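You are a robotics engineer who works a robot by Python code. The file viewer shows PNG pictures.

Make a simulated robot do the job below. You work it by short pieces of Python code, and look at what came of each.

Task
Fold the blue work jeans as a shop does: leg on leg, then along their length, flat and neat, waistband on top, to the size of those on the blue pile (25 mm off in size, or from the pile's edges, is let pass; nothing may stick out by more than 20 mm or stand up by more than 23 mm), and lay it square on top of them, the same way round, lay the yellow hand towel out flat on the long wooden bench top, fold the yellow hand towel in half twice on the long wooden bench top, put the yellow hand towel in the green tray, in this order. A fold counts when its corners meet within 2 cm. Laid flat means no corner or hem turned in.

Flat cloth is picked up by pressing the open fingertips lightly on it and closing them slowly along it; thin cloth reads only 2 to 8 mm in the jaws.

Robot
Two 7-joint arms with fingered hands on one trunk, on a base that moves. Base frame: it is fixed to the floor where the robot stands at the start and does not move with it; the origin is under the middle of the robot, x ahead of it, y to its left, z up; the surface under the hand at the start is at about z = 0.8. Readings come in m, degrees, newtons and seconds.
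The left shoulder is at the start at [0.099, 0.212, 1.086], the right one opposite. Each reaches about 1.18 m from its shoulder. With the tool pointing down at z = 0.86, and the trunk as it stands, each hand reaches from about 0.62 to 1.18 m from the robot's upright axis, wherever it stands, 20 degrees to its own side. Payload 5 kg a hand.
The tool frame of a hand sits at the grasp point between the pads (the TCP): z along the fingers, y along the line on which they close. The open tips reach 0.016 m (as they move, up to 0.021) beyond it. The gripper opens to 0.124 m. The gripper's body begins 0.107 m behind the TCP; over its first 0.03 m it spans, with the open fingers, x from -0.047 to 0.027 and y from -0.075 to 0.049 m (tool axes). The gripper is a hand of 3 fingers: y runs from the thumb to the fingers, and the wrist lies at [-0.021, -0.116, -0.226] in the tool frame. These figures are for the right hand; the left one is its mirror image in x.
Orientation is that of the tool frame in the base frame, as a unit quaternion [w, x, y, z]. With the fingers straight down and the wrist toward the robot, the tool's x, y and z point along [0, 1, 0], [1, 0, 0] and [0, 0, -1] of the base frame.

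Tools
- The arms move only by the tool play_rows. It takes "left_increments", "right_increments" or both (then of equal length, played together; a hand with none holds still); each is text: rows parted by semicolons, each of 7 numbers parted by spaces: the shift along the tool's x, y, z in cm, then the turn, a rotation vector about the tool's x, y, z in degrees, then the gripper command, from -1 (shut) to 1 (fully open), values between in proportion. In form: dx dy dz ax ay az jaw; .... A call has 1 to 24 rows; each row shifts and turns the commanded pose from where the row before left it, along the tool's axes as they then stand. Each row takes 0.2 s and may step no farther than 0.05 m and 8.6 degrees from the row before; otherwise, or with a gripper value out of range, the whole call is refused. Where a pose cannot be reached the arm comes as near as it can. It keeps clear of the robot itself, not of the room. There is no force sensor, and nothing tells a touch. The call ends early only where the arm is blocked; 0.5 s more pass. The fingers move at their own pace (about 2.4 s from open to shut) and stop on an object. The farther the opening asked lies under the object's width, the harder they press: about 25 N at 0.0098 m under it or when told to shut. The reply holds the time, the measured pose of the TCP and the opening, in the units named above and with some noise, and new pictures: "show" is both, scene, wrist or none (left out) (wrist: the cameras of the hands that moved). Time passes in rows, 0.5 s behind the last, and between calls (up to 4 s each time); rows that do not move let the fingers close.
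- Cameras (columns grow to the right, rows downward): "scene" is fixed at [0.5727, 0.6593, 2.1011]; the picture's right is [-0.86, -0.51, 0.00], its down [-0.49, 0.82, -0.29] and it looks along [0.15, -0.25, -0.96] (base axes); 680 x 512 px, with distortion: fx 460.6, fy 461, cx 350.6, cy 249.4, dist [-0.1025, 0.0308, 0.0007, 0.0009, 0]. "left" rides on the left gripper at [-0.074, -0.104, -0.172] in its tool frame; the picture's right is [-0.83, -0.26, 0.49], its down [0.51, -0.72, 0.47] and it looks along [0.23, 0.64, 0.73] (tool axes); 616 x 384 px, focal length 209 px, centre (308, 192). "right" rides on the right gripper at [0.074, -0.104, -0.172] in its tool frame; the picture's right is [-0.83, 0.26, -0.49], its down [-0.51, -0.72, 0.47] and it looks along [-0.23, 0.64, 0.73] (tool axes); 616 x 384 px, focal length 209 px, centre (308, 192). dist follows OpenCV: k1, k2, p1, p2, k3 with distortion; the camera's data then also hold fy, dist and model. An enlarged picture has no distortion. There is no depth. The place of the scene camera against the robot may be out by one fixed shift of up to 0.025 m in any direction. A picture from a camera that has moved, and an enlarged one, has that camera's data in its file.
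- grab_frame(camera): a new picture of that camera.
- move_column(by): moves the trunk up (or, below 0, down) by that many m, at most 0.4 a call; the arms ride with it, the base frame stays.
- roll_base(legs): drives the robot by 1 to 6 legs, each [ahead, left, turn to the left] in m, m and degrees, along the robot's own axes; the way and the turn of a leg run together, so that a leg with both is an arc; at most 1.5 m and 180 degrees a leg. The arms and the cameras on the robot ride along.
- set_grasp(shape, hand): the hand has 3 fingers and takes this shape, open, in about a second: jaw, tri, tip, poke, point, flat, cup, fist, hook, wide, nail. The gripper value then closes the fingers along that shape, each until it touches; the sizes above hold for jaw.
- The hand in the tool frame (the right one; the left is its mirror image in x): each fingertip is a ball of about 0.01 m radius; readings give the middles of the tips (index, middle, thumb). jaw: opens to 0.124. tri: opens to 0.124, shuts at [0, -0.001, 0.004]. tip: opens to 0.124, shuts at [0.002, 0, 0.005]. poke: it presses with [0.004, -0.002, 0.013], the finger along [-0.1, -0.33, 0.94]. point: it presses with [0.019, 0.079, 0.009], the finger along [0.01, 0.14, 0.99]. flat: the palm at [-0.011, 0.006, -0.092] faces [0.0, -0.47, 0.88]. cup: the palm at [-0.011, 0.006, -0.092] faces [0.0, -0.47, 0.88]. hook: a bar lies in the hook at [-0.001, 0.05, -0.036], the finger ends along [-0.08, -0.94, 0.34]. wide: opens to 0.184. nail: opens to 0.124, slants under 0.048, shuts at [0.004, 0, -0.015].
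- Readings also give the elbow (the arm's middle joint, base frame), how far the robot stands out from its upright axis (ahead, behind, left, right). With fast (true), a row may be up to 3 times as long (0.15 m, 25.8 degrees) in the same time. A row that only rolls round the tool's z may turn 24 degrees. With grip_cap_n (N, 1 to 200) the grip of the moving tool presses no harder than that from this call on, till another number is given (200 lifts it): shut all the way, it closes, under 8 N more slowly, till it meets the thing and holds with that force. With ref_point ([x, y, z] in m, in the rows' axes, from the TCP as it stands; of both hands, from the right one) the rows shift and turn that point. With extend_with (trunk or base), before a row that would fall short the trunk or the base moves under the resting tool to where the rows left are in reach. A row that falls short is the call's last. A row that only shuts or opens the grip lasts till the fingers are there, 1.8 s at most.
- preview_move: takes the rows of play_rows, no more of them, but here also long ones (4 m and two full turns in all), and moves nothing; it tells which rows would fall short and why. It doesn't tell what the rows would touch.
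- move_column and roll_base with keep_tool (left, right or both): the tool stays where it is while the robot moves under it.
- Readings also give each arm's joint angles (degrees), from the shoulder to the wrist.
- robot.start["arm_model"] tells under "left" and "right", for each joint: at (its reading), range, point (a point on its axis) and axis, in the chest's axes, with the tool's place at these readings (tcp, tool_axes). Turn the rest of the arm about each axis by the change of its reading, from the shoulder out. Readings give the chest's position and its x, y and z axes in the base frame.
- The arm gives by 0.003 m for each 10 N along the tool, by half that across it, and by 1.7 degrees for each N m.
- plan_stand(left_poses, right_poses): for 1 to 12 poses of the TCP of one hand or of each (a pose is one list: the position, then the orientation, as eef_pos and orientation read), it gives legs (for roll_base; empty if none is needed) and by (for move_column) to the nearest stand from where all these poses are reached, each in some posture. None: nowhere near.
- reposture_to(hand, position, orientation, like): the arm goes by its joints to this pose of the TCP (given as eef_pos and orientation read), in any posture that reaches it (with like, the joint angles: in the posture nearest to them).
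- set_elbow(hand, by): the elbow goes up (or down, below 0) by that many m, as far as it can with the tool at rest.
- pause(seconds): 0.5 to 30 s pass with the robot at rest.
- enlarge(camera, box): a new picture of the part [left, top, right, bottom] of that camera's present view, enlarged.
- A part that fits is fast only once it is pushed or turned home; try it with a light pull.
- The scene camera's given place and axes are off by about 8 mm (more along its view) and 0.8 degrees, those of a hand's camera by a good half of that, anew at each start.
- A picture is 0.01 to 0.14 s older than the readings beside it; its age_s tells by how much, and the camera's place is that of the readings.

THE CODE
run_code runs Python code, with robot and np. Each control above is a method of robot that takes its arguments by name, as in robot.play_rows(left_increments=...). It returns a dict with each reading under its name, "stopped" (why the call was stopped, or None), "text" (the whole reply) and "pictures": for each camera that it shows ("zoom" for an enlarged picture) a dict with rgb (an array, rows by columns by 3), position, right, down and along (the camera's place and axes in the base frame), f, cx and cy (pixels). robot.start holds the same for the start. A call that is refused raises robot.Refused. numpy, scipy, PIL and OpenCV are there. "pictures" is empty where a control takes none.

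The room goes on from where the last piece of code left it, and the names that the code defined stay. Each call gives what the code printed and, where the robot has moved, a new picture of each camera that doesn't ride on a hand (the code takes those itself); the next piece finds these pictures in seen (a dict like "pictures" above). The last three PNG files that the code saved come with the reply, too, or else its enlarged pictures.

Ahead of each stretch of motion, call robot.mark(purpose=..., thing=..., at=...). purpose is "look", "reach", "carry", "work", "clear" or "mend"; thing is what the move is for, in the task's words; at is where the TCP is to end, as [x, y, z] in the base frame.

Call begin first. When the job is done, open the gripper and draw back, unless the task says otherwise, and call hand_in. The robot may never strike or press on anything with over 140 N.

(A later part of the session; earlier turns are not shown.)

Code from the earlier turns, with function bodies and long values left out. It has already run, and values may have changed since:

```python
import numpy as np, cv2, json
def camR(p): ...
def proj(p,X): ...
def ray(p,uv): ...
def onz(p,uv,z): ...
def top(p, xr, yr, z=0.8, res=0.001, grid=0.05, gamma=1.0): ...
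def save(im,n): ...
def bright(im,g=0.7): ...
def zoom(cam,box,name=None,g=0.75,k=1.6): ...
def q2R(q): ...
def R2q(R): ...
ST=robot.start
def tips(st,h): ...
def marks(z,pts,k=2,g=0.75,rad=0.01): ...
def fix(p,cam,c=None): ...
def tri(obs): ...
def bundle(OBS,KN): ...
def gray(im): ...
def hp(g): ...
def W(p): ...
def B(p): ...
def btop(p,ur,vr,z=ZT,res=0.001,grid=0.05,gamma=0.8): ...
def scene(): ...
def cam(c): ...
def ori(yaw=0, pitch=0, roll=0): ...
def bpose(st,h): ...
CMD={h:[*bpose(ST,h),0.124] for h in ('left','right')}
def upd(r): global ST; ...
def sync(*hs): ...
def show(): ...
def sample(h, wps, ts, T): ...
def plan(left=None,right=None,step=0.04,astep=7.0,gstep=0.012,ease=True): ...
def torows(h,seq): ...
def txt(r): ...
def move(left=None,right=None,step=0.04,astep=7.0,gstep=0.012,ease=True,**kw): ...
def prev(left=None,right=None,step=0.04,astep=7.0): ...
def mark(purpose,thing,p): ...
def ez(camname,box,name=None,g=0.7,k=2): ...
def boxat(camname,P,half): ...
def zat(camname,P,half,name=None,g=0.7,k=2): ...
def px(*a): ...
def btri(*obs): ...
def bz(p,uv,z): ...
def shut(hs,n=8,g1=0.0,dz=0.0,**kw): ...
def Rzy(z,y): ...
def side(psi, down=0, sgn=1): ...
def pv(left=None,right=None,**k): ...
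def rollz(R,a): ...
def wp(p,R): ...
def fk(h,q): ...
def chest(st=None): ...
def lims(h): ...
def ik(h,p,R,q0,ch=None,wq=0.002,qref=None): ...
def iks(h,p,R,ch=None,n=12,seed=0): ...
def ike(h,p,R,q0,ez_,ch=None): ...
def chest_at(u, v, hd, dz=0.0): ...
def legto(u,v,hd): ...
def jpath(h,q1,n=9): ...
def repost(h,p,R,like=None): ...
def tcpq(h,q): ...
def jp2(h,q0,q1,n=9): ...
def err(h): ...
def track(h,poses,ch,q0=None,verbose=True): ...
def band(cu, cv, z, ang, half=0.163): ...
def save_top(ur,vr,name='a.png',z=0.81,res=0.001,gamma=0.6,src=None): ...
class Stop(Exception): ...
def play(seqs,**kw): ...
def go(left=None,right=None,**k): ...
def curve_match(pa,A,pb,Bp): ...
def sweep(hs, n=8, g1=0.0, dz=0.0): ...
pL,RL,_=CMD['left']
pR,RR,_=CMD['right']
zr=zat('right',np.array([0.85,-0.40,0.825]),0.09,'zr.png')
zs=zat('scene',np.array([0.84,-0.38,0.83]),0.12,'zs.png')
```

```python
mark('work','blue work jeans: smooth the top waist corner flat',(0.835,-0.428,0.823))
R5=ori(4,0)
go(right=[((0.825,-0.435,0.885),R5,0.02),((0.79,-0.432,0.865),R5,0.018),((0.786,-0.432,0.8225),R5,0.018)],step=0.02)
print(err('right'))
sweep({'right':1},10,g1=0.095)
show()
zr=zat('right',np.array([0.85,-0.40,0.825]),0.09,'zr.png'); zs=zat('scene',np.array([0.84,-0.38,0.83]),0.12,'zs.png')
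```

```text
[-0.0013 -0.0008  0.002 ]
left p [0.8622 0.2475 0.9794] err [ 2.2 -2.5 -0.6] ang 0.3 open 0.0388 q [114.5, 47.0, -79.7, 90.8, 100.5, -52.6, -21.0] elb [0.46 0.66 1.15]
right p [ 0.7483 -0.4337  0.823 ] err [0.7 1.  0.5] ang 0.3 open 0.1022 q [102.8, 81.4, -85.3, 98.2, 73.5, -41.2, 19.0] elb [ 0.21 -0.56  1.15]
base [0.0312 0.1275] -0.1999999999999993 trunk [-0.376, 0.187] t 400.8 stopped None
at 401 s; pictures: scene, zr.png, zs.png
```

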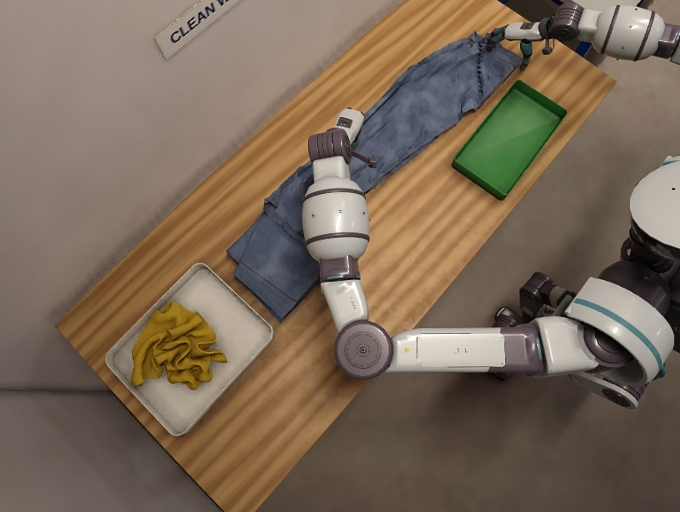

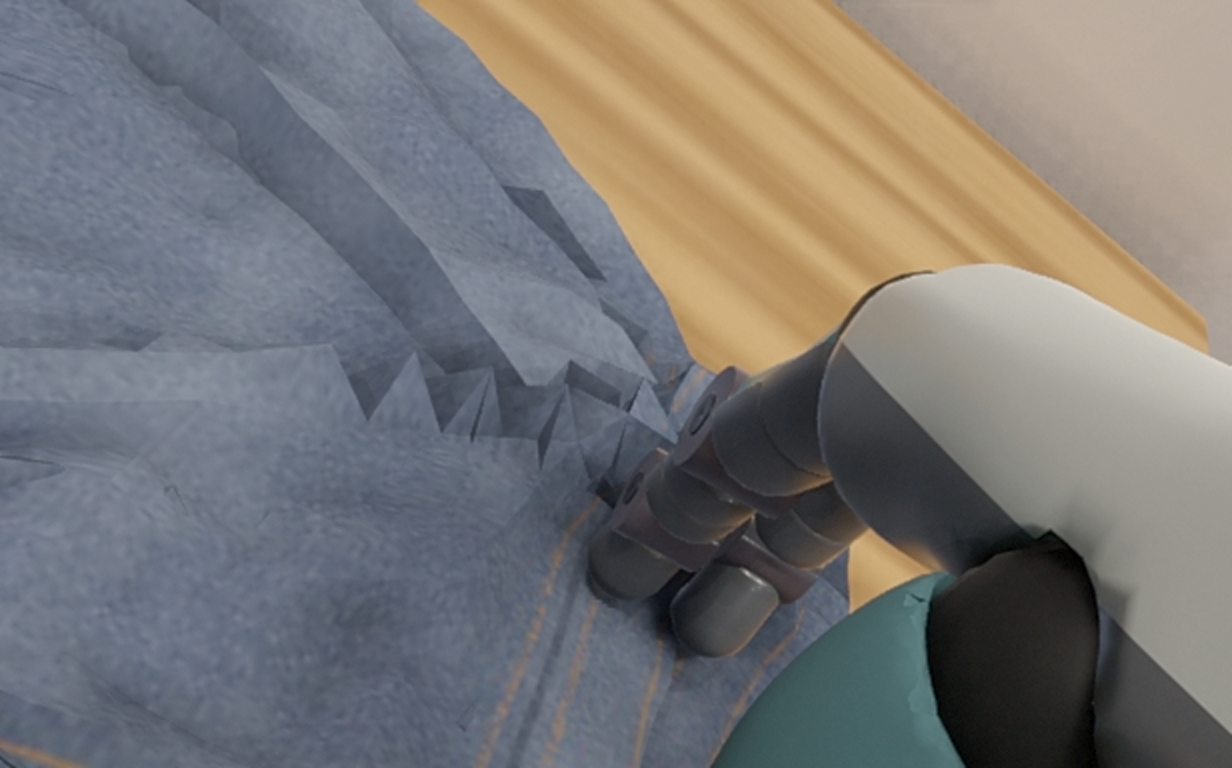

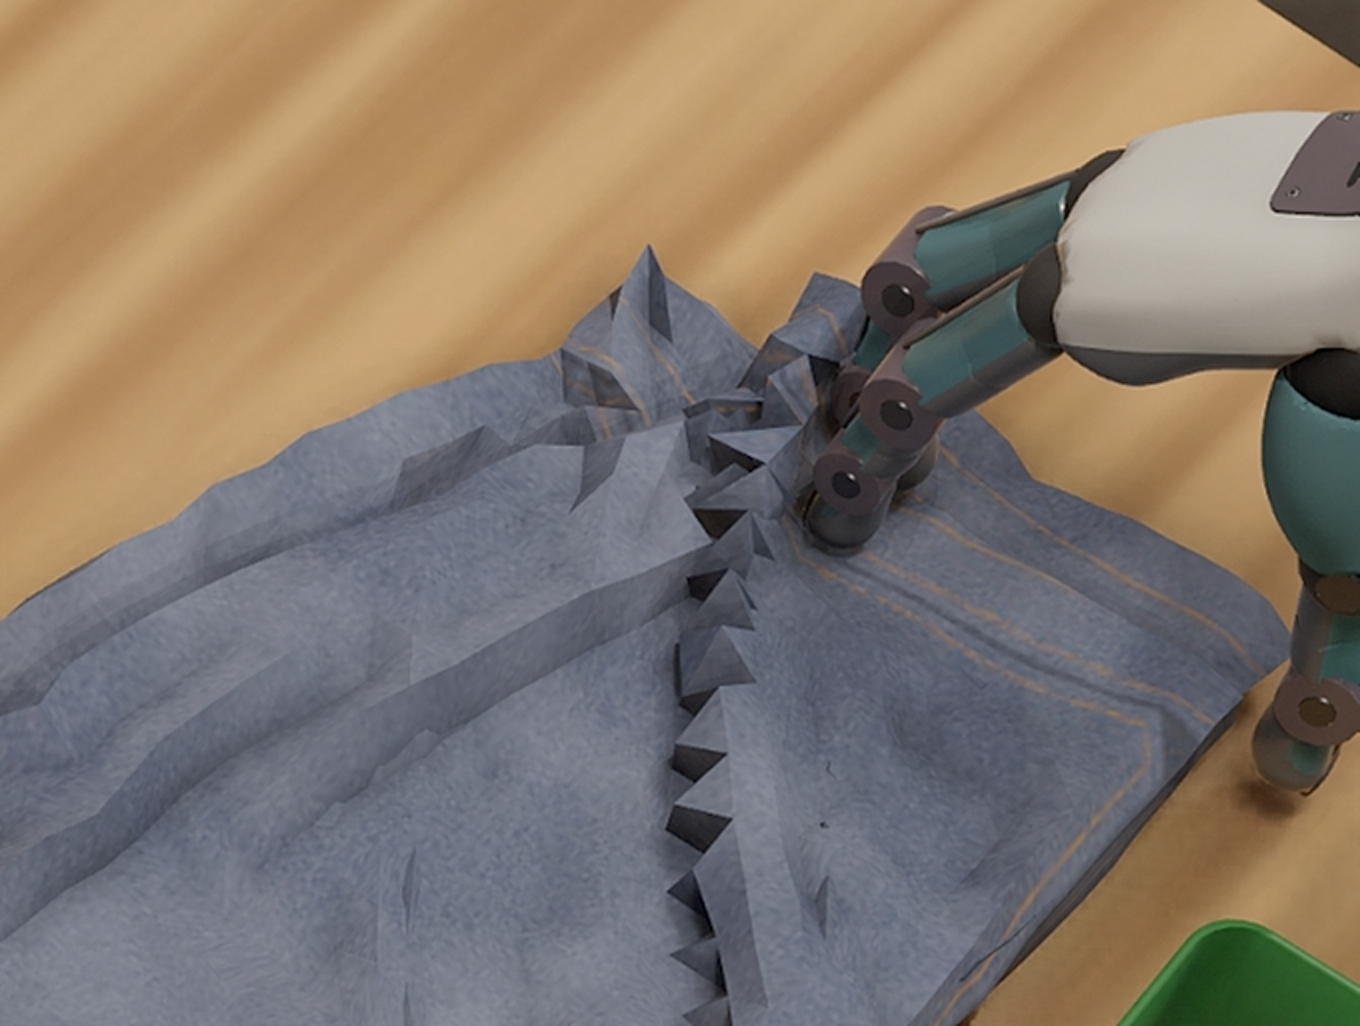

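```python
mark('mend','blue work jeans: smooth the top waist corner flat',(0.83,-0.428,0.821))
R6=ori(4,2)
go(right=[((0.755,-0.434,0.84),R6,0.08),((0.78,-0.432,0.84),R6,0.028),((0.783,-0.432,0.8205),R6,0.024)],step=0.02,gstep=0.0105)
print(err('right'),ST['right_opening'])
sweep({'right':-1},10,g1=0.105)
show()
zr=zat('right',np.array([0.85,-0.40,0.825]),0.09,'zr.png'); zs=zat('scene',np.array([0.84,-0.38,0.83]),0.12,'zs.png')
```

```text
[-0.0002 -0.0009  0.0012] 0.0234
left p [0.8624 0.2476 0.9793] err [ 2.4 -2.4 -0.7] ang 0.3 open 0.0388 q [114.5, 47.0, -79.8, 90.8, 100.5, -52.6, -21.0] elb [0.46 0.66 1.15]
right p [ 0.8224 -0.4303  0.8232] err [-1.  -1.1  1.3] ang 0.2 open 0.0928 q [104.2, 73.6, -85.0, 88.3, 74.8, -40.4, 16.7] elb [ 0.27 -0.54  1.14]
base [0.0312 0.1275] -0.1999999999999993 trunk [-0.376, 0.187] t 406.0 stopped None
at 407 s; pictures: scene, zr.png, zs.png
```

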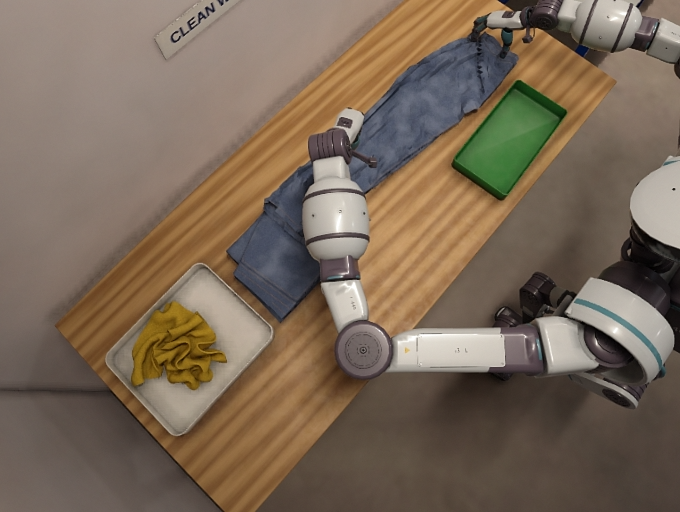

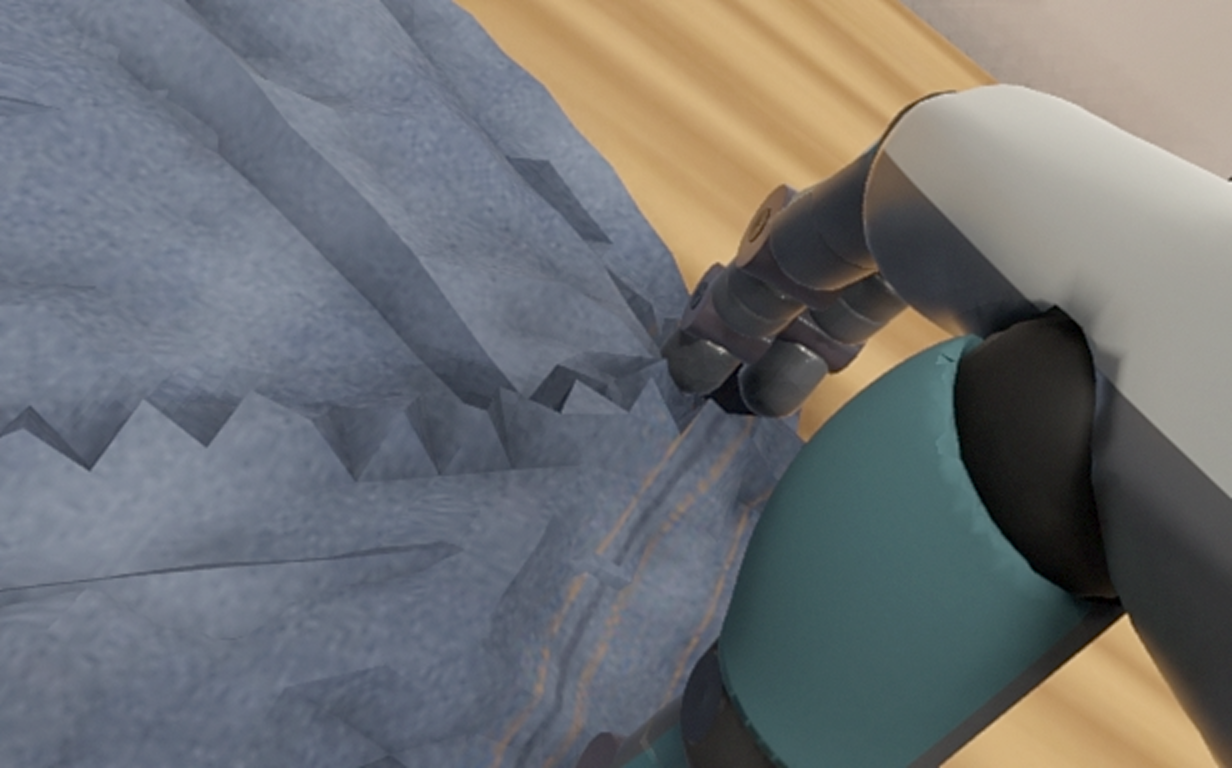

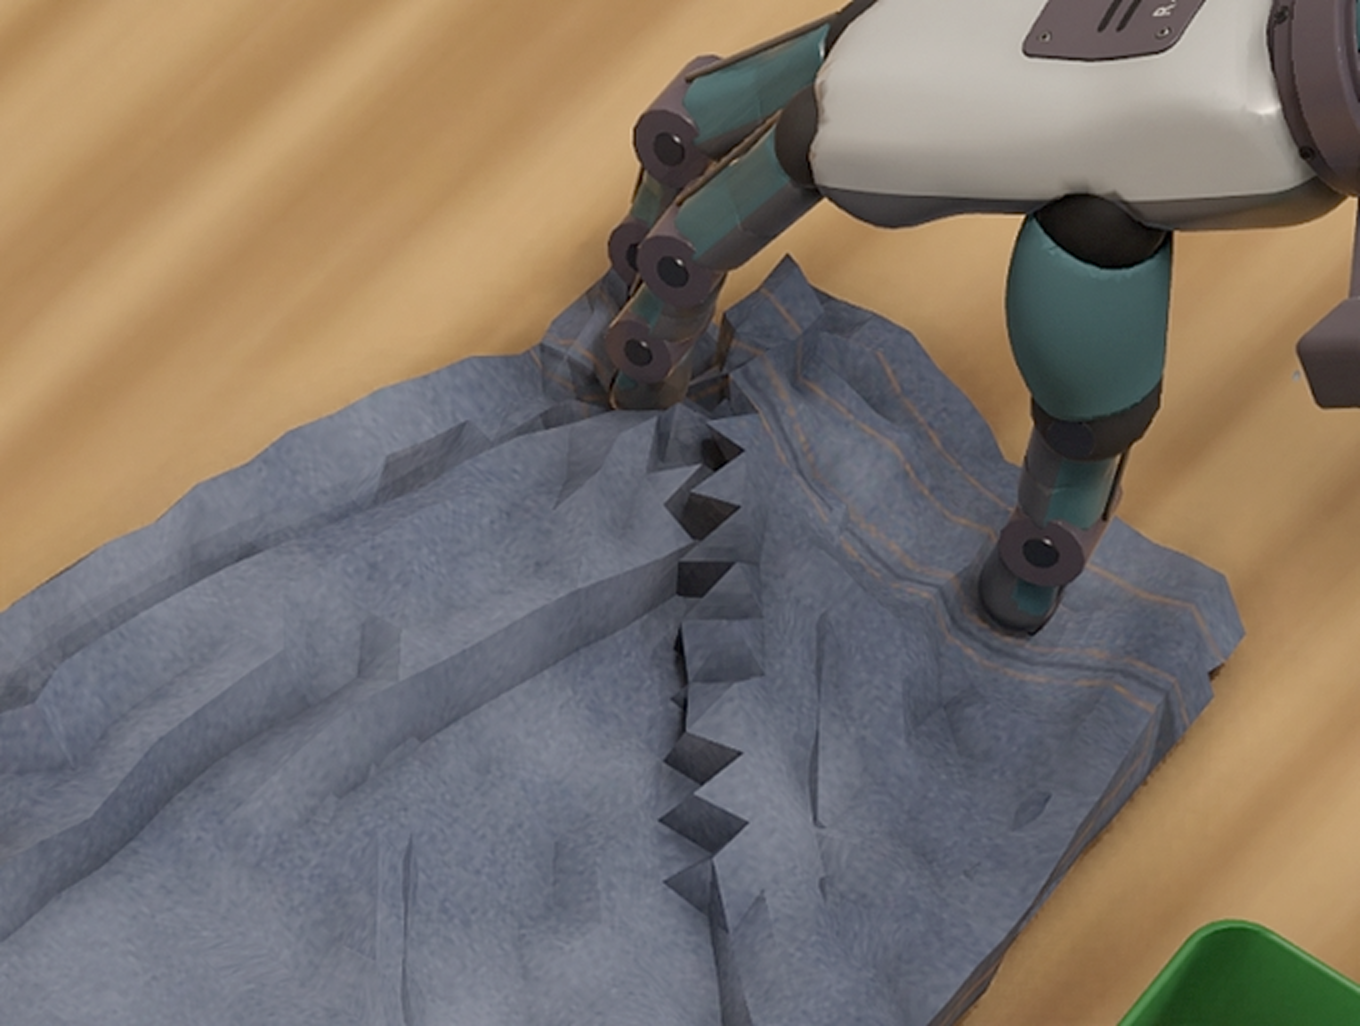

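```python
mark('clear','blue work jeans',(0.82,-0.30,0.97))
pR,RR,_=CMD['right']
go(right=[(pR+np.array([0,0,0.05]),RR,0.095),((0.82,-0.33,0.96),ori(25,0),0.07),((0.815,-0.12,0.98),ori(50,0),0.06)])
show()
save_top((0.6,1.1),(-0.6,0.8),'top.png',0.82)
```

```text
left p [0.8624 0.2473 0.9792] err [ 2.4 -2.7 -0.8] ang 0.3 open 0.0388 q [114.3, 46.9, -79.8, 90.7, 100.5, -52.4, -21.1] elb [0.46 0.66 1.15]
right p [ 0.8144 -0.1191  0.9803] err [-0.6  0.9  0.3] ang 0.0 open 0.0607 q [114.6, 57.7, -78.7, 97.7, 94.7, -60.0, -12.3] elb [ 0.39 -0.48  1.16]
base [0.0312 0.1275] -0.1999999999999993 trunk [-0.376, 0.187] t 409.9 stopped None
at 410 s; pictures: scene, top.png
```

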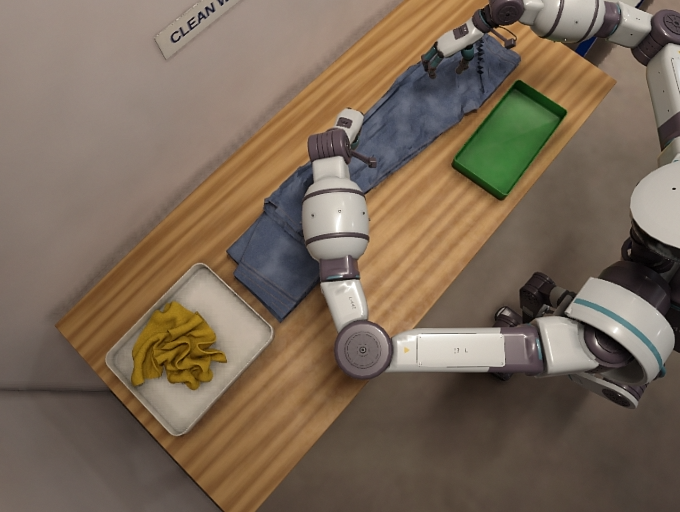

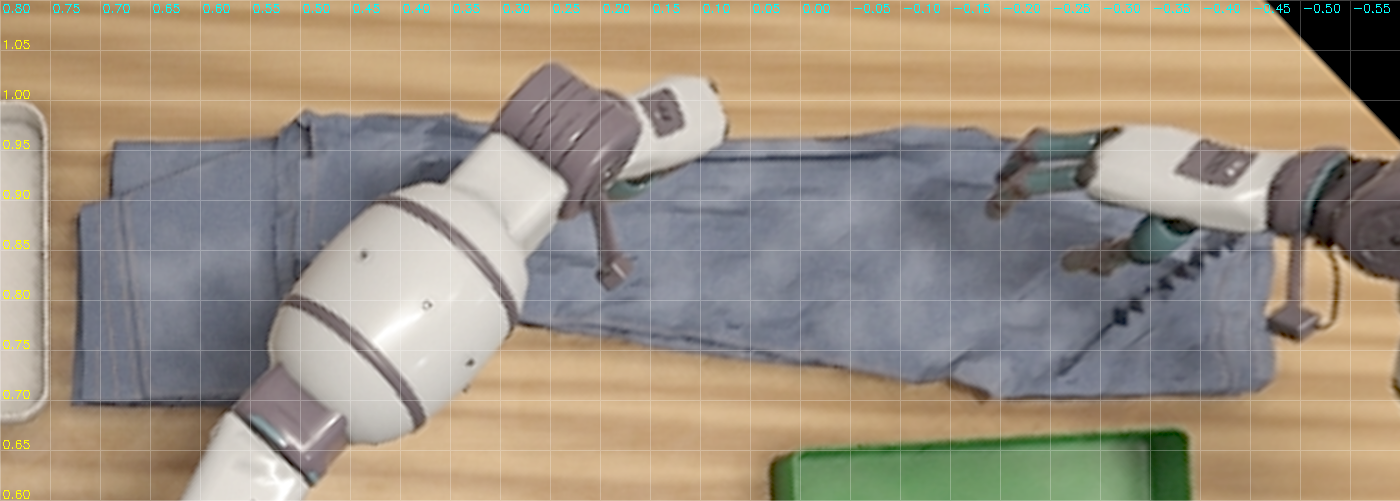

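```python
def sim(h,poses,ch,n=4):
    q=np.array(ST[h+'_joint angles'],float); c,C=ch; out=[]
    for p,R in poses:
        q,e,m=ik(h,np.array(p),R,q,ch,wq=0.005)
        q2,e2,m2,el=ike(h,np.array(p),R,q,(c+C@fk(h,q)[2][0])[2]+0.05,ch)
        if e2<0.002: q,e,m=q2,e2,m2
        el=c+C@fk(h,q)[2][3]; wr=c+C@fk(h,q)[2][5]
        print('  ',h[0],np.round(p,2),q.round(0),'e %.3f m %d'%(e,m),'elb',el.round(2),'wr',wr.round(2))
hem=[(0.51,0.865),(0.85,1.16),(0.70,1.13),(0.45,0.89)]
for st in [(0.05,0.42,0,0),(0.05,0.50,0,0.0)]:
    ch=chest_at(*st); print(st, (ch[0]+ch[1]@fk('left',np.array(ST['left_joint angles']))[2][0]).round(2))
    print(' left far'); sim('left',[((0.935,v,z),ori(-78,0)) for v,z in hem],ch); sim('right',[((0.815,v,z),ori(80,0)) for v,z in hem],ch)
    print(' right far'); sim('left',[((0.815,v,z),ori(-78,0)) for v,z in hem],ch); sim('right',[((0.935,v,z),ori(80,0)) for v,z in hem],ch)
```

```text
(0.05, 0.42, 0, 0) [0.13 0.55 1.18]
 left far
   l [0.94 0.51 0.86] [ 130.   28. -120.   67.  144.  -47.  -64.] e 0.000 m 20 elb [0.56 0.83 1.23] wr [0.93 0.63 1.09]
   l [0.94 0.85 1.16] [ 126.   39.  -61.   38.  104. -103.  -71.] e 0.000 m 12 elb [0.52 0.9  1.23] wr [0.93 0.97 1.39]
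   l [0.94 0.7  1.13] [127.  40. -78.  58. 117. -87. -57.] e 0.000 m 28 elb [0.52 0.91 1.23] wr [0.93 0.82 1.36]
   l [0.94 0.45 0.89] [ 129.   25. -115.   67.  138.  -48.  -56.] e 0.000 m 26 elb [0.58 0.8  1.23] wr [0.93 0.57 1.12]
   r [0.82 0.51 0.86] [ 129.   24. -114.   87.  119.  -37.  -32.] e 0.000 m 33 elb [0.58 0.05 1.23] wr [0.82 0.39 1.09]
   r [0.82 0.85 1.16] [125. -20. -59.  41.  83. -77. -21.] e 0.000 m 3 elb [0.57 0.4  1.23] wr [0.82 0.73 1.39]
   r [0.82 0.7  1.13] [126.   4. -75.  69.  98. -70. -15.] e 0.000 m 26 elb [0.61 0.21 1.23] wr [0.82 0.58 1.36]
   r [0.82 0.45 0.89] [ 129.   31. -110.   90.  118.  -41.  -34.] e 0.000 m 36 elb [ 0.56 -0.01  1.23] wr [0.82 0.33 1.12]
 right far
   l [0.82 0.51 0.86] [ 131.   41. -116.   93.  124.  -40.  -45.] e 0.000 m 31 elb [0.51 0.92 1.23] wr [0.81 0.63 1.09]
   l [0.82 0.85 1.16] [130.  59. -78.  72. 121. -92. -59.] e 0.000 m 22 elb [0.4  1.02 1.23] wr [0.81 0.97 1.39]
   l [0.82 0.7  1.13] [130.  55. -82.  85. 120. -80. -46.] e 0.000 m 35 elb [0.43 1.   1.23] wr [0.81 0.82 1.36]
   l [0.82 0.45 0.89] [ 130.   37. -111.   93.  119.  -42.  -37.] e 0.000 m 35 elb [0.53 0.89 1.23] wr [0.81 0.57 1.12]
   r [0.94 0.51 0.86] [ 129.   12. -121.   60.  146.  -43.  -57.] e 0.000 m 18 elb [0.6  0.14 1.23] wr [0.94 0.39 1.09]
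   r [0.94 0.85 1.16] [135. -23. -90.  19. 121. -62. -39.] e 0.397 m 0 elb [0.55 0.43 1.28] wr [0.89 0.7  1.37]
   r [0.94 0.7  1.13] [125. -11. -61.  31.  90. -79. -38.] e 0.000 m 11 elb [0.59 0.33 1.23] wr [0.94 0.58 1.36]
   r [0.94 0.45 0.89] [ 129.   19. -116.   64.  139.  -47.  -55.] e 0.000 m 25 elb [0.59 0.08 1.23] wr [0.94 0.33 1.12]
(0.05, 0.5, 0, 0.0) [0.13 0.63 1.18]
 left far
   l [0.94 0.51 0.86] [ 130.   22. -120.   66.  142.  -45.  -58.] e 0.000 m 21 elb [0.58 0.86 1.23] wr [0.93 0.63 1.09]
   l [0.94 0.85 1.16] [127.  40. -69.  49. 111. -96. -62.] e 0.000 m 19 elb [0.52 0.99 1.23] wr [0.93 0.97 1.39]
   l [0.94 0.7  1.13] [127.  37. -78.  62. 116. -83. -50.] e 0.000 m 32 elb [0.53 0.97 1.23] wr [0.93 0.82 1.36]
   l [0.94 0.45 0.89] [ 129.   18. -115.   64.  137.  -46.  -52.] e 0.000 m 27 elb [0.59 0.83 1.23] wr [0.93 0.57 1.12]
   r [0.82 0.51 0.86] [ 130.   31. -114.   90.  121.  -38.  -38.] e 0.000 m 32 elb [0.55 0.07 1.23] wr [0.82 0.39 1.09]
   r [0.82 0.85 1.16] [125.  -7. -68.  57.  92. -75. -16.] e 0.000 m 16 elb [0.6  0.38 1.23] wr [0.82 0.73 1.39]
   r [0.82 0.7  1.13] [126.  13. -76.  77. 101. -70. -16.] e 0.000 m 35 elb [0.6  0.21 1.23] wr [0.82 0.58 1.36]
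   r [0.82 0.45 0.89] [ 130.   38. -112.   92.  121.  -43.  -41.] e 0.000 m 35 elb [0.53 0.02 1.23] wr [0.82 0.33 1.12]
 right far
   l [0.82 0.51 0.86] [ 130.   34. -114.   92.  120.  -38.  -37.] e 0.000 m 32 elb [0.54 0.95 1.23] wr [0.81 0.63 1.09]
   l [0.82 0.85 1.16] [129.  57. -77.  79. 121. -87. -51.] e 0.000 m 27 elb [0.41 1.09 1.23] wr [0.81 0.97 1.39]
   l [0.82 0.7  1.13] [129.  50. -80.  88. 118. -76. -39.] e 0.000 m 38 elb [0.46 1.06 1.23] wr [0.81 0.82 1.36]
   l [0.82 0.45 0.89] [ 129.   29. -110.   90.  115.  -40.  -29.] e 0.000 m 36 elb [0.56 0.91 1.23] wr [0.81 0.57 1.12]
   r [0.94 0.51 0.86] [ 130.   20. -120.   64.  144.  -45.  -60.] e 0.000 m 19 elb [0.59 0.16 1.23] wr [0.94 0.39 1.09]
   r [0.94 0.85 1.16] [135. -23. -85.  11. 119. -73. -46.] e 0.122 m 0 elb [0.54 0.51 1.29] wr [0.92 0.72 1.38]
   r [0.94 0.7  1.13] [126.   1. -71.  46. 101. -76. -35.] e 0.000 m 24 elb [0.61 0.31 1.23] wr [0.94 0.58 1.36]
   r [0.94 0.45 0.89] [ 130.   26. -116.   66.  139.  -50.  -60.] e 0.000 m 24 elb [0.57 0.11 1.23] wr [0.94 0.33 1.12]
at 410 s; pictures: none, as the robot has not moved
```

```python
mark('reach','blue work jeans: both hems',(0.815,0.51,0.865))
r=upd(robot.roll_base(legs=[legto(0.05,0.48,0)])); sync(); show()
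go(left=[((0.925,0.55,0.96),ori(-80,0),0.055)],right=[((0.825,0.44,0.96),ori(82,0),0.055)])
show()
zr=zat('right',np.array([0.87,0.51,0.855]),0.11,'zr.png'); zl=zat('left',np.array([0.87,0.51,0.855]),0.11,'zl.png'); zs=zat('scene',np.array([0.87,0.51,0.855]),0.16,'zs.png')
```

```text
left p [0.8792 0.6029 0.9795] err [0. 0. 0.] ang 0.0 open 0.0388 q [114.3, 46.9, -79.8, 90.7, 100.5, -52.4, -21.1] elb [0.48 1.01 1.15]
right p [0.8335 0.2342 0.9794] err [0. 0. 0.] ang 0.0 open 0.0607 q [114.6, 57.7, -78.7, 97.6, 94.7, -60.0, -12.4] elb [ 0.42 -0.12  1.16]
base [0.0481 0.4746] -0.1999999999999993 trunk [-0.378, 0.186] t 413.9 stopped None
left p [0.9243 0.5486 0.961 ] err [-0.7 -1.4  1. ] ang 0.1 open 0.0536 q [115.4, 31.2, -79.3, 69.4, 108.9, -68.7, -46.7] elb [0.55 0.9  1.15]
right p [0.8233 0.4392 0.96  ] err [-1.7 -0.8  0. ] ang 0.2 open 0.056 q [113.0, 37.5, -77.9, 90.0, 103.1, -65.6, -33.6] elb [0.53 0.   1.13]
base [0.048  0.4746] -0.1999999999999993 trunk [-0.378, 0.186] t 415.8 stopped None
at 416 s; pictures: scene, zr.png, zl.png, zs.png
```

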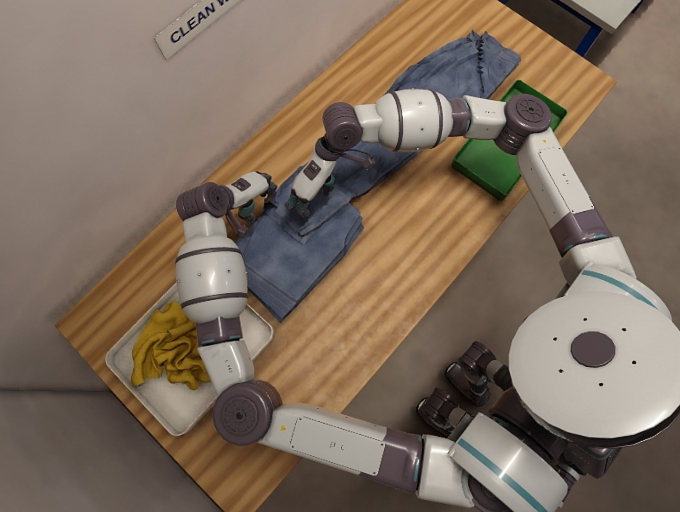

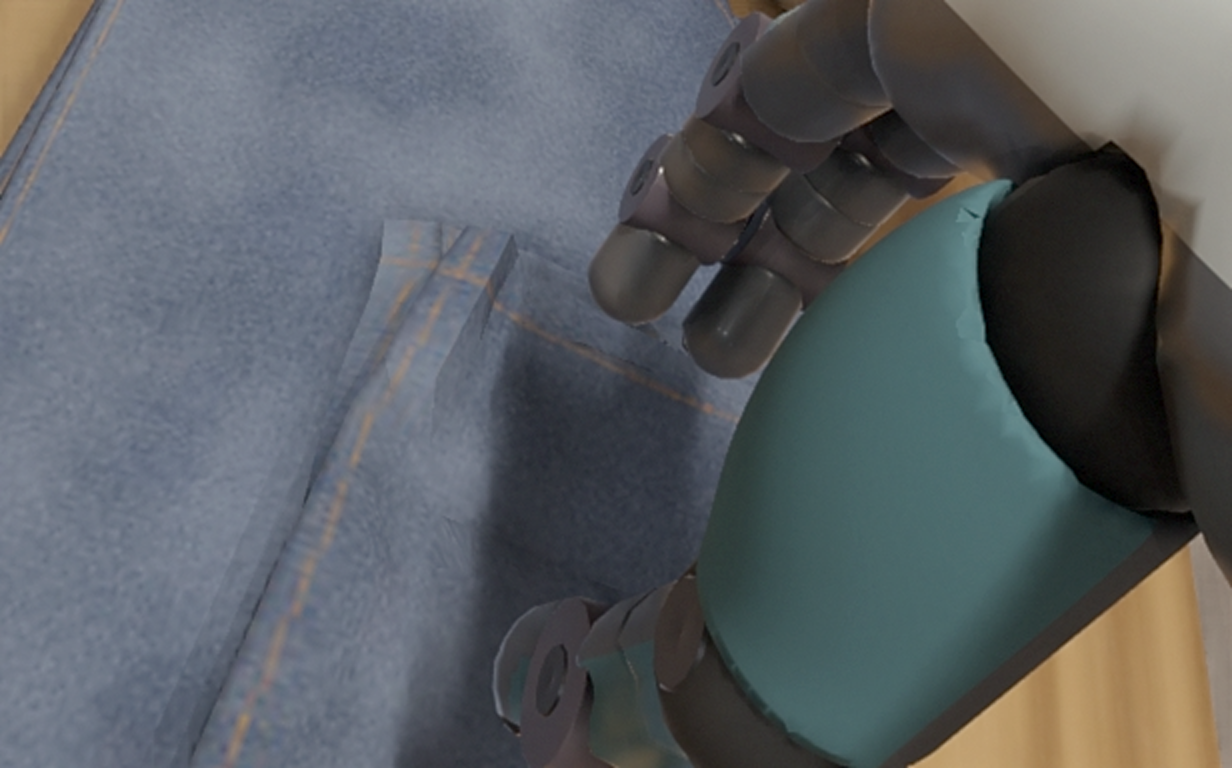

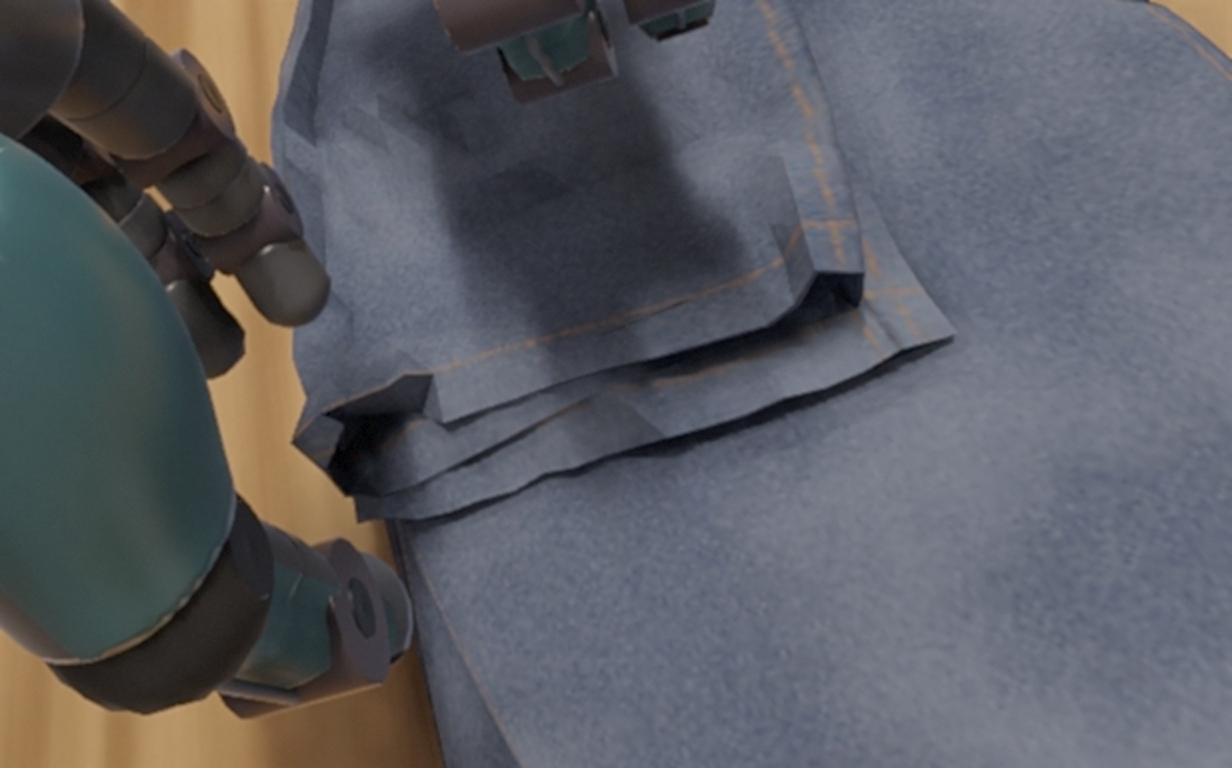

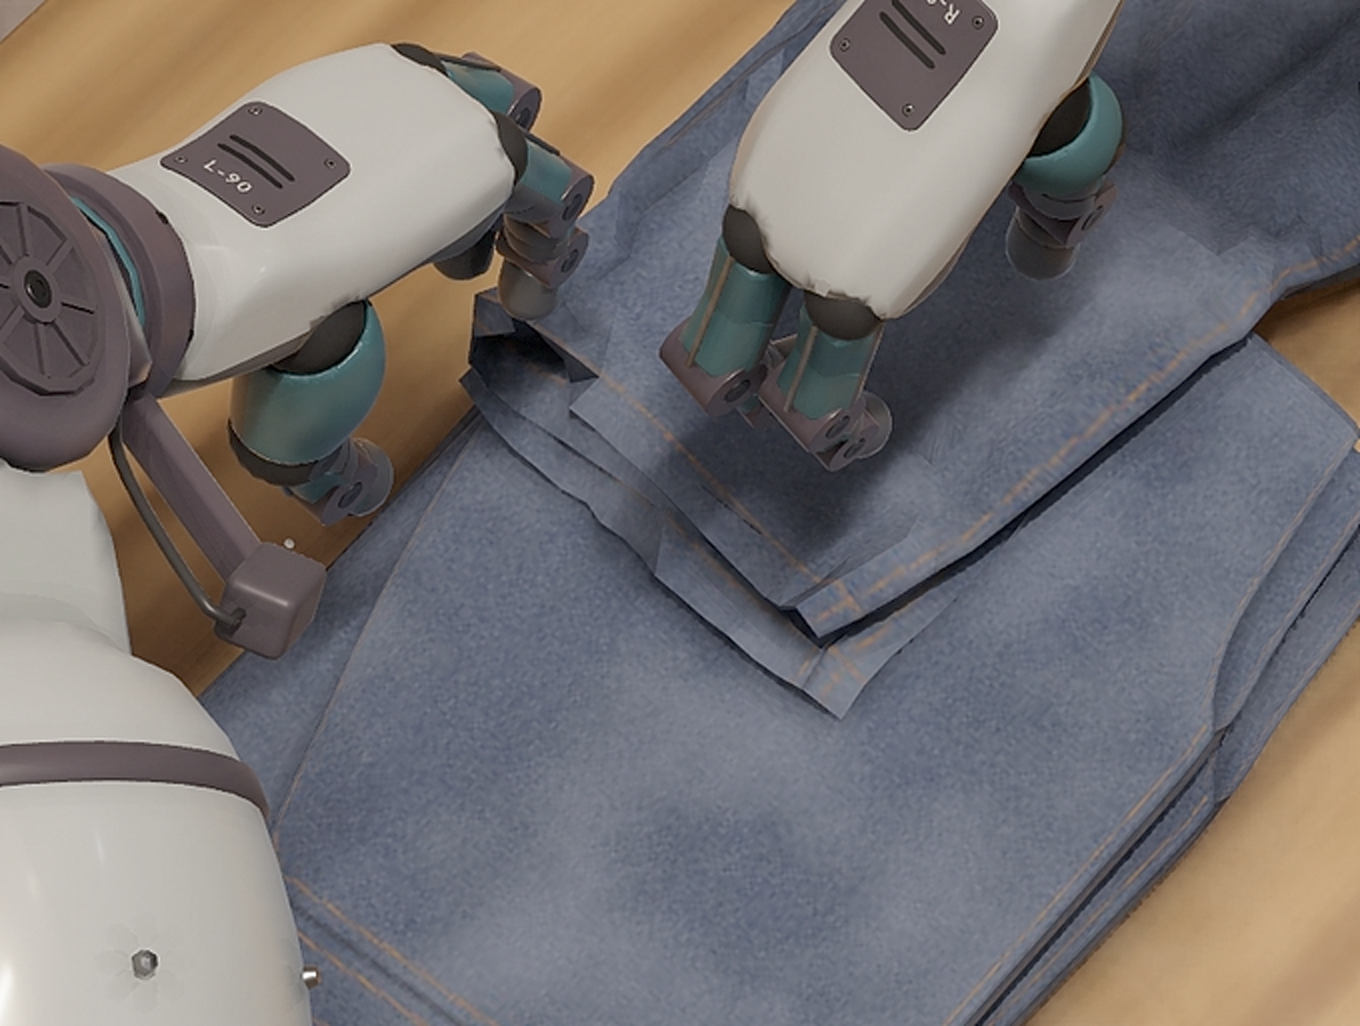

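```python
print('bot inner',btri((zl,(953,338)),(zs,(840,717)),(zr,(384,220))))
print('top inner',btri((zl,(862,272)),(zs,(818,635)),(zr,(465,227))))
print('top inner2',btri((zl,(815,272)),(zs,(793,607)),(zr,(514,235))))
print('bot outer',btri((zl,(360,520)),(zs,(460,380))))
print('top outer',btri((zl,(292,443)),(zs,(476,295))))
print('top mid',btri((zl,(443,423)),(zs,(570,407))))
print('bot mid',btri((zl,(665,437)),(zs,(655,572))))
print('pile corner',btri((zl,(1145,2)),(zs,(1215,725))) )
for p in [(953,338),(800,395),(550,475),(440,517),(360,520)]: print(bz(zl,p,0.85).round(3))
```

```text
bot inner (array([0.7902, 0.5277, 0.8582]), [array([-2., -5.]), array([-2.,  4.]), array([1., 2.])])
top inner (array([0.8047, 0.5173, 0.8863]), [array([-2., -2.]), array([-0.,  3.]), array([1., 1.])])
top inner2 (array([0.8149, 0.5167, 0.8929]), [array([-3., -1.]), array([-0.,  1.]), array([-1., -1.])])
bot outer (array([0.9554, 0.5254, 0.8594]), [array([-2.,  0.]), array([1., 1.])])
top outer (array([0.9622, 0.506 , 0.8834]), [array([-0.,  0.]), array([-0., -0.])])
top mid (array([0.9182, 0.5114, 0.8731]), [array([-0., -0.]), array([-0.,  0.])])
bot mid (array([0.8628, 0.5321, 0.8652]), [array([-3., -2.]), array([-0.,  3.])])
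pile corner (array([0.7055, 0.4487, 0.8447]), [array([-3., -1.]), array([-1.,  2.])])
[0.789 0.525 0.85 ]
[0.827 0.527 0.85 ]
[0.898 0.527 0.85 ]
[0.933 0.528 0.85 ]
[0.959 0.521 0.85 ]
at 416 s; pictures: none, as the robot has not moved
```

```python
def tcp_from_jaw(c,R,g,jaw):
    # c: wanted centre of the thumb ('t') or finger ('f') ball
    if jaw=='t': return np.array(c)+R[:,1]*(g/2+0.01)-R[:,2]*0.003
    return np.array(c)-R[:,1]*(g/2+0.01)-R[:,2]*0.005
RL0=ori(-87,35); RR0=ori(87,-35)
pl=tcp_from_jaw((0.933,0.545,0.855),RL0,0.05,'t'); pr=tcp_from_jaw((0.827,0.545,0.855),RR0,0.05,'f'); print(pl,pr)
arc=[(0.515,0.878,35),(0.66,0.98,35),(0.85,1.13,30),(0.70,1.13,0),(0.55,1.05,-20),(0.45,0.90,-35)]
ch=chest()
sim('left',[((0.935,v,z),ori(-87,a)) for v,z,a in arc],ch); sim('right',[((0.825,v,z),ori(87,-a)) for v,z,a in arc],ch)
```

```text
[0.9344 0.5181 0.8775] [0.8256 0.5192 0.8792]
   l [0.94 0.52 0.88] [ 87.  22. -39.  58. 112. -74. -75.] e 0.000 m 40 elb [0.52 0.84 0.95] wr [0.94 0.74 1.  ]
   l [0.94 0.66 0.98] [ 92.  30. -33.  56. 115. -86. -72.] e 0.000 m 29 elb [0.51 0.91 1.01] wr [0.94 0.89 1.1 ]
   l [0.94 0.85 1.13] [129.  40. -98.  31. 163. -97. -88.] e 0.000 m 1 elb [0.51 0.96 1.23] wr [0.95 1.06 1.27]
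   l [0.94 0.7  1.13] [127.  34. -76.  55. 118. -90. -62.] e 0.000 m 24 elb [0.54 0.93 1.23] wr [0.95 0.82 1.36]
   l [0.94 0.55 1.05] [127.  20. -85.  57. 104. -88. -49.] e 0.000 m 27 elb [0.59 0.82 1.23] wr [0.95 0.58 1.3 ]
   l [0.94 0.45 0.9 ] [ 129.    2. -116.   47.  115.  -76.  -47.] e 0.000 m 24 elb [0.6  0.67 1.23] wr [0.96 0.42 1.15]
   r [0.82 0.52 0.88] [ 129.   12. -109.   75.  103.  -74.  -28.] e 0.000 m 35 elb [0.6  0.2  1.23] wr [0.85 0.55 1.13]
   r [0.82 0.66 0.98] [127.  -3. -95.  58.  99. -87. -26.] e 0.000 m 19 elb [0.6  0.32 1.23] wr [0.85 0.69 1.23]
   r [0.82 0.85 1.13] [137. -23. -90.  31. 106. -86. -32.] e 0.325 m 0 elb [0.54 0.48 1.3 ] wr [0.81 0.82 1.38]
   r [0.82 0.7  1.13] [126.   8. -75.  69. 105. -73. -26.] e 0.000 m 31 elb [0.6  0.23 1.23] wr [0.84 0.58 1.36]
   r [0.82 0.55 1.05] [128.  33. -96.  87. 138. -44. -52.] e 0.000 m 26 elb [0.55 0.03 1.23] wr [0.84 0.36 1.22]
   r [0.82 0.45 0.9 ] [ 80.  35. -44.  85. 115. -62. -63.] e 0.000 m 48 elb [0.45 0.01 0.94] wr [0.83 0.22 1.02]
at 416 s; pictures: none, as the robot has not moved
```

```python
mark('reach','blue work jeans: both hems',(0.826,0.48,0.879))
go(left=[(pl+np.array([0,0.012,0.03]),ori(-86,28),0.05),(pl+np.array([0,0,0.002]),RL0,0.05)],right=[(pr+np.array([0,0.0,0.035]),ori(86,-28),0.05),(pr+np.array([0,0,0.002]),RR0,0.05)],step=0.025)
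show(); print(tips(ST,'left'),tips(ST,'right'))
zl=zat('left',np.array([0.87,0.51,0.865]),0.11,'zl.png'); zs=zat('scene',np.array([0.87,0.51,0.855]),0.13,'zs.png'); zr=zat('right',np.array([0.85,0.51,0.865]),0.09,'zr.png')
```

```text
left p [0.9353 0.5196 0.8848] err [0.9 1.5 5.3] ang 0.3 open 0.0482 q [95.1, 28.4, -60.3, 57.9, 131.6, -65.9, -80.1] elb [0.53 0.89 1.01]
right p [0.8248 0.52   0.8839] err [-0.9  0.7  2.7] ang 0.6 open 0.0489 q [119.6, 13.9, -94.1, 74.6, 90.4, -83.1, -26.1] elb [0.6  0.18 1.17]
base [0.048  0.4747] -0.1999999999999993 trunk [-0.378, 0.186] t 417.6 stopped None
[[1.0026 0.3054 0.8997]
 [1.028  0.3026 0.9004]
 [1.0198 0.358  0.8649]] [[0.9052 0.381  0.8617]
 [0.9294 0.3766 0.862 ]
 [0.8999 0.3253 0.9018]]
at 418 s; pictures: scene, zl.png, zs.png, zr.png
```

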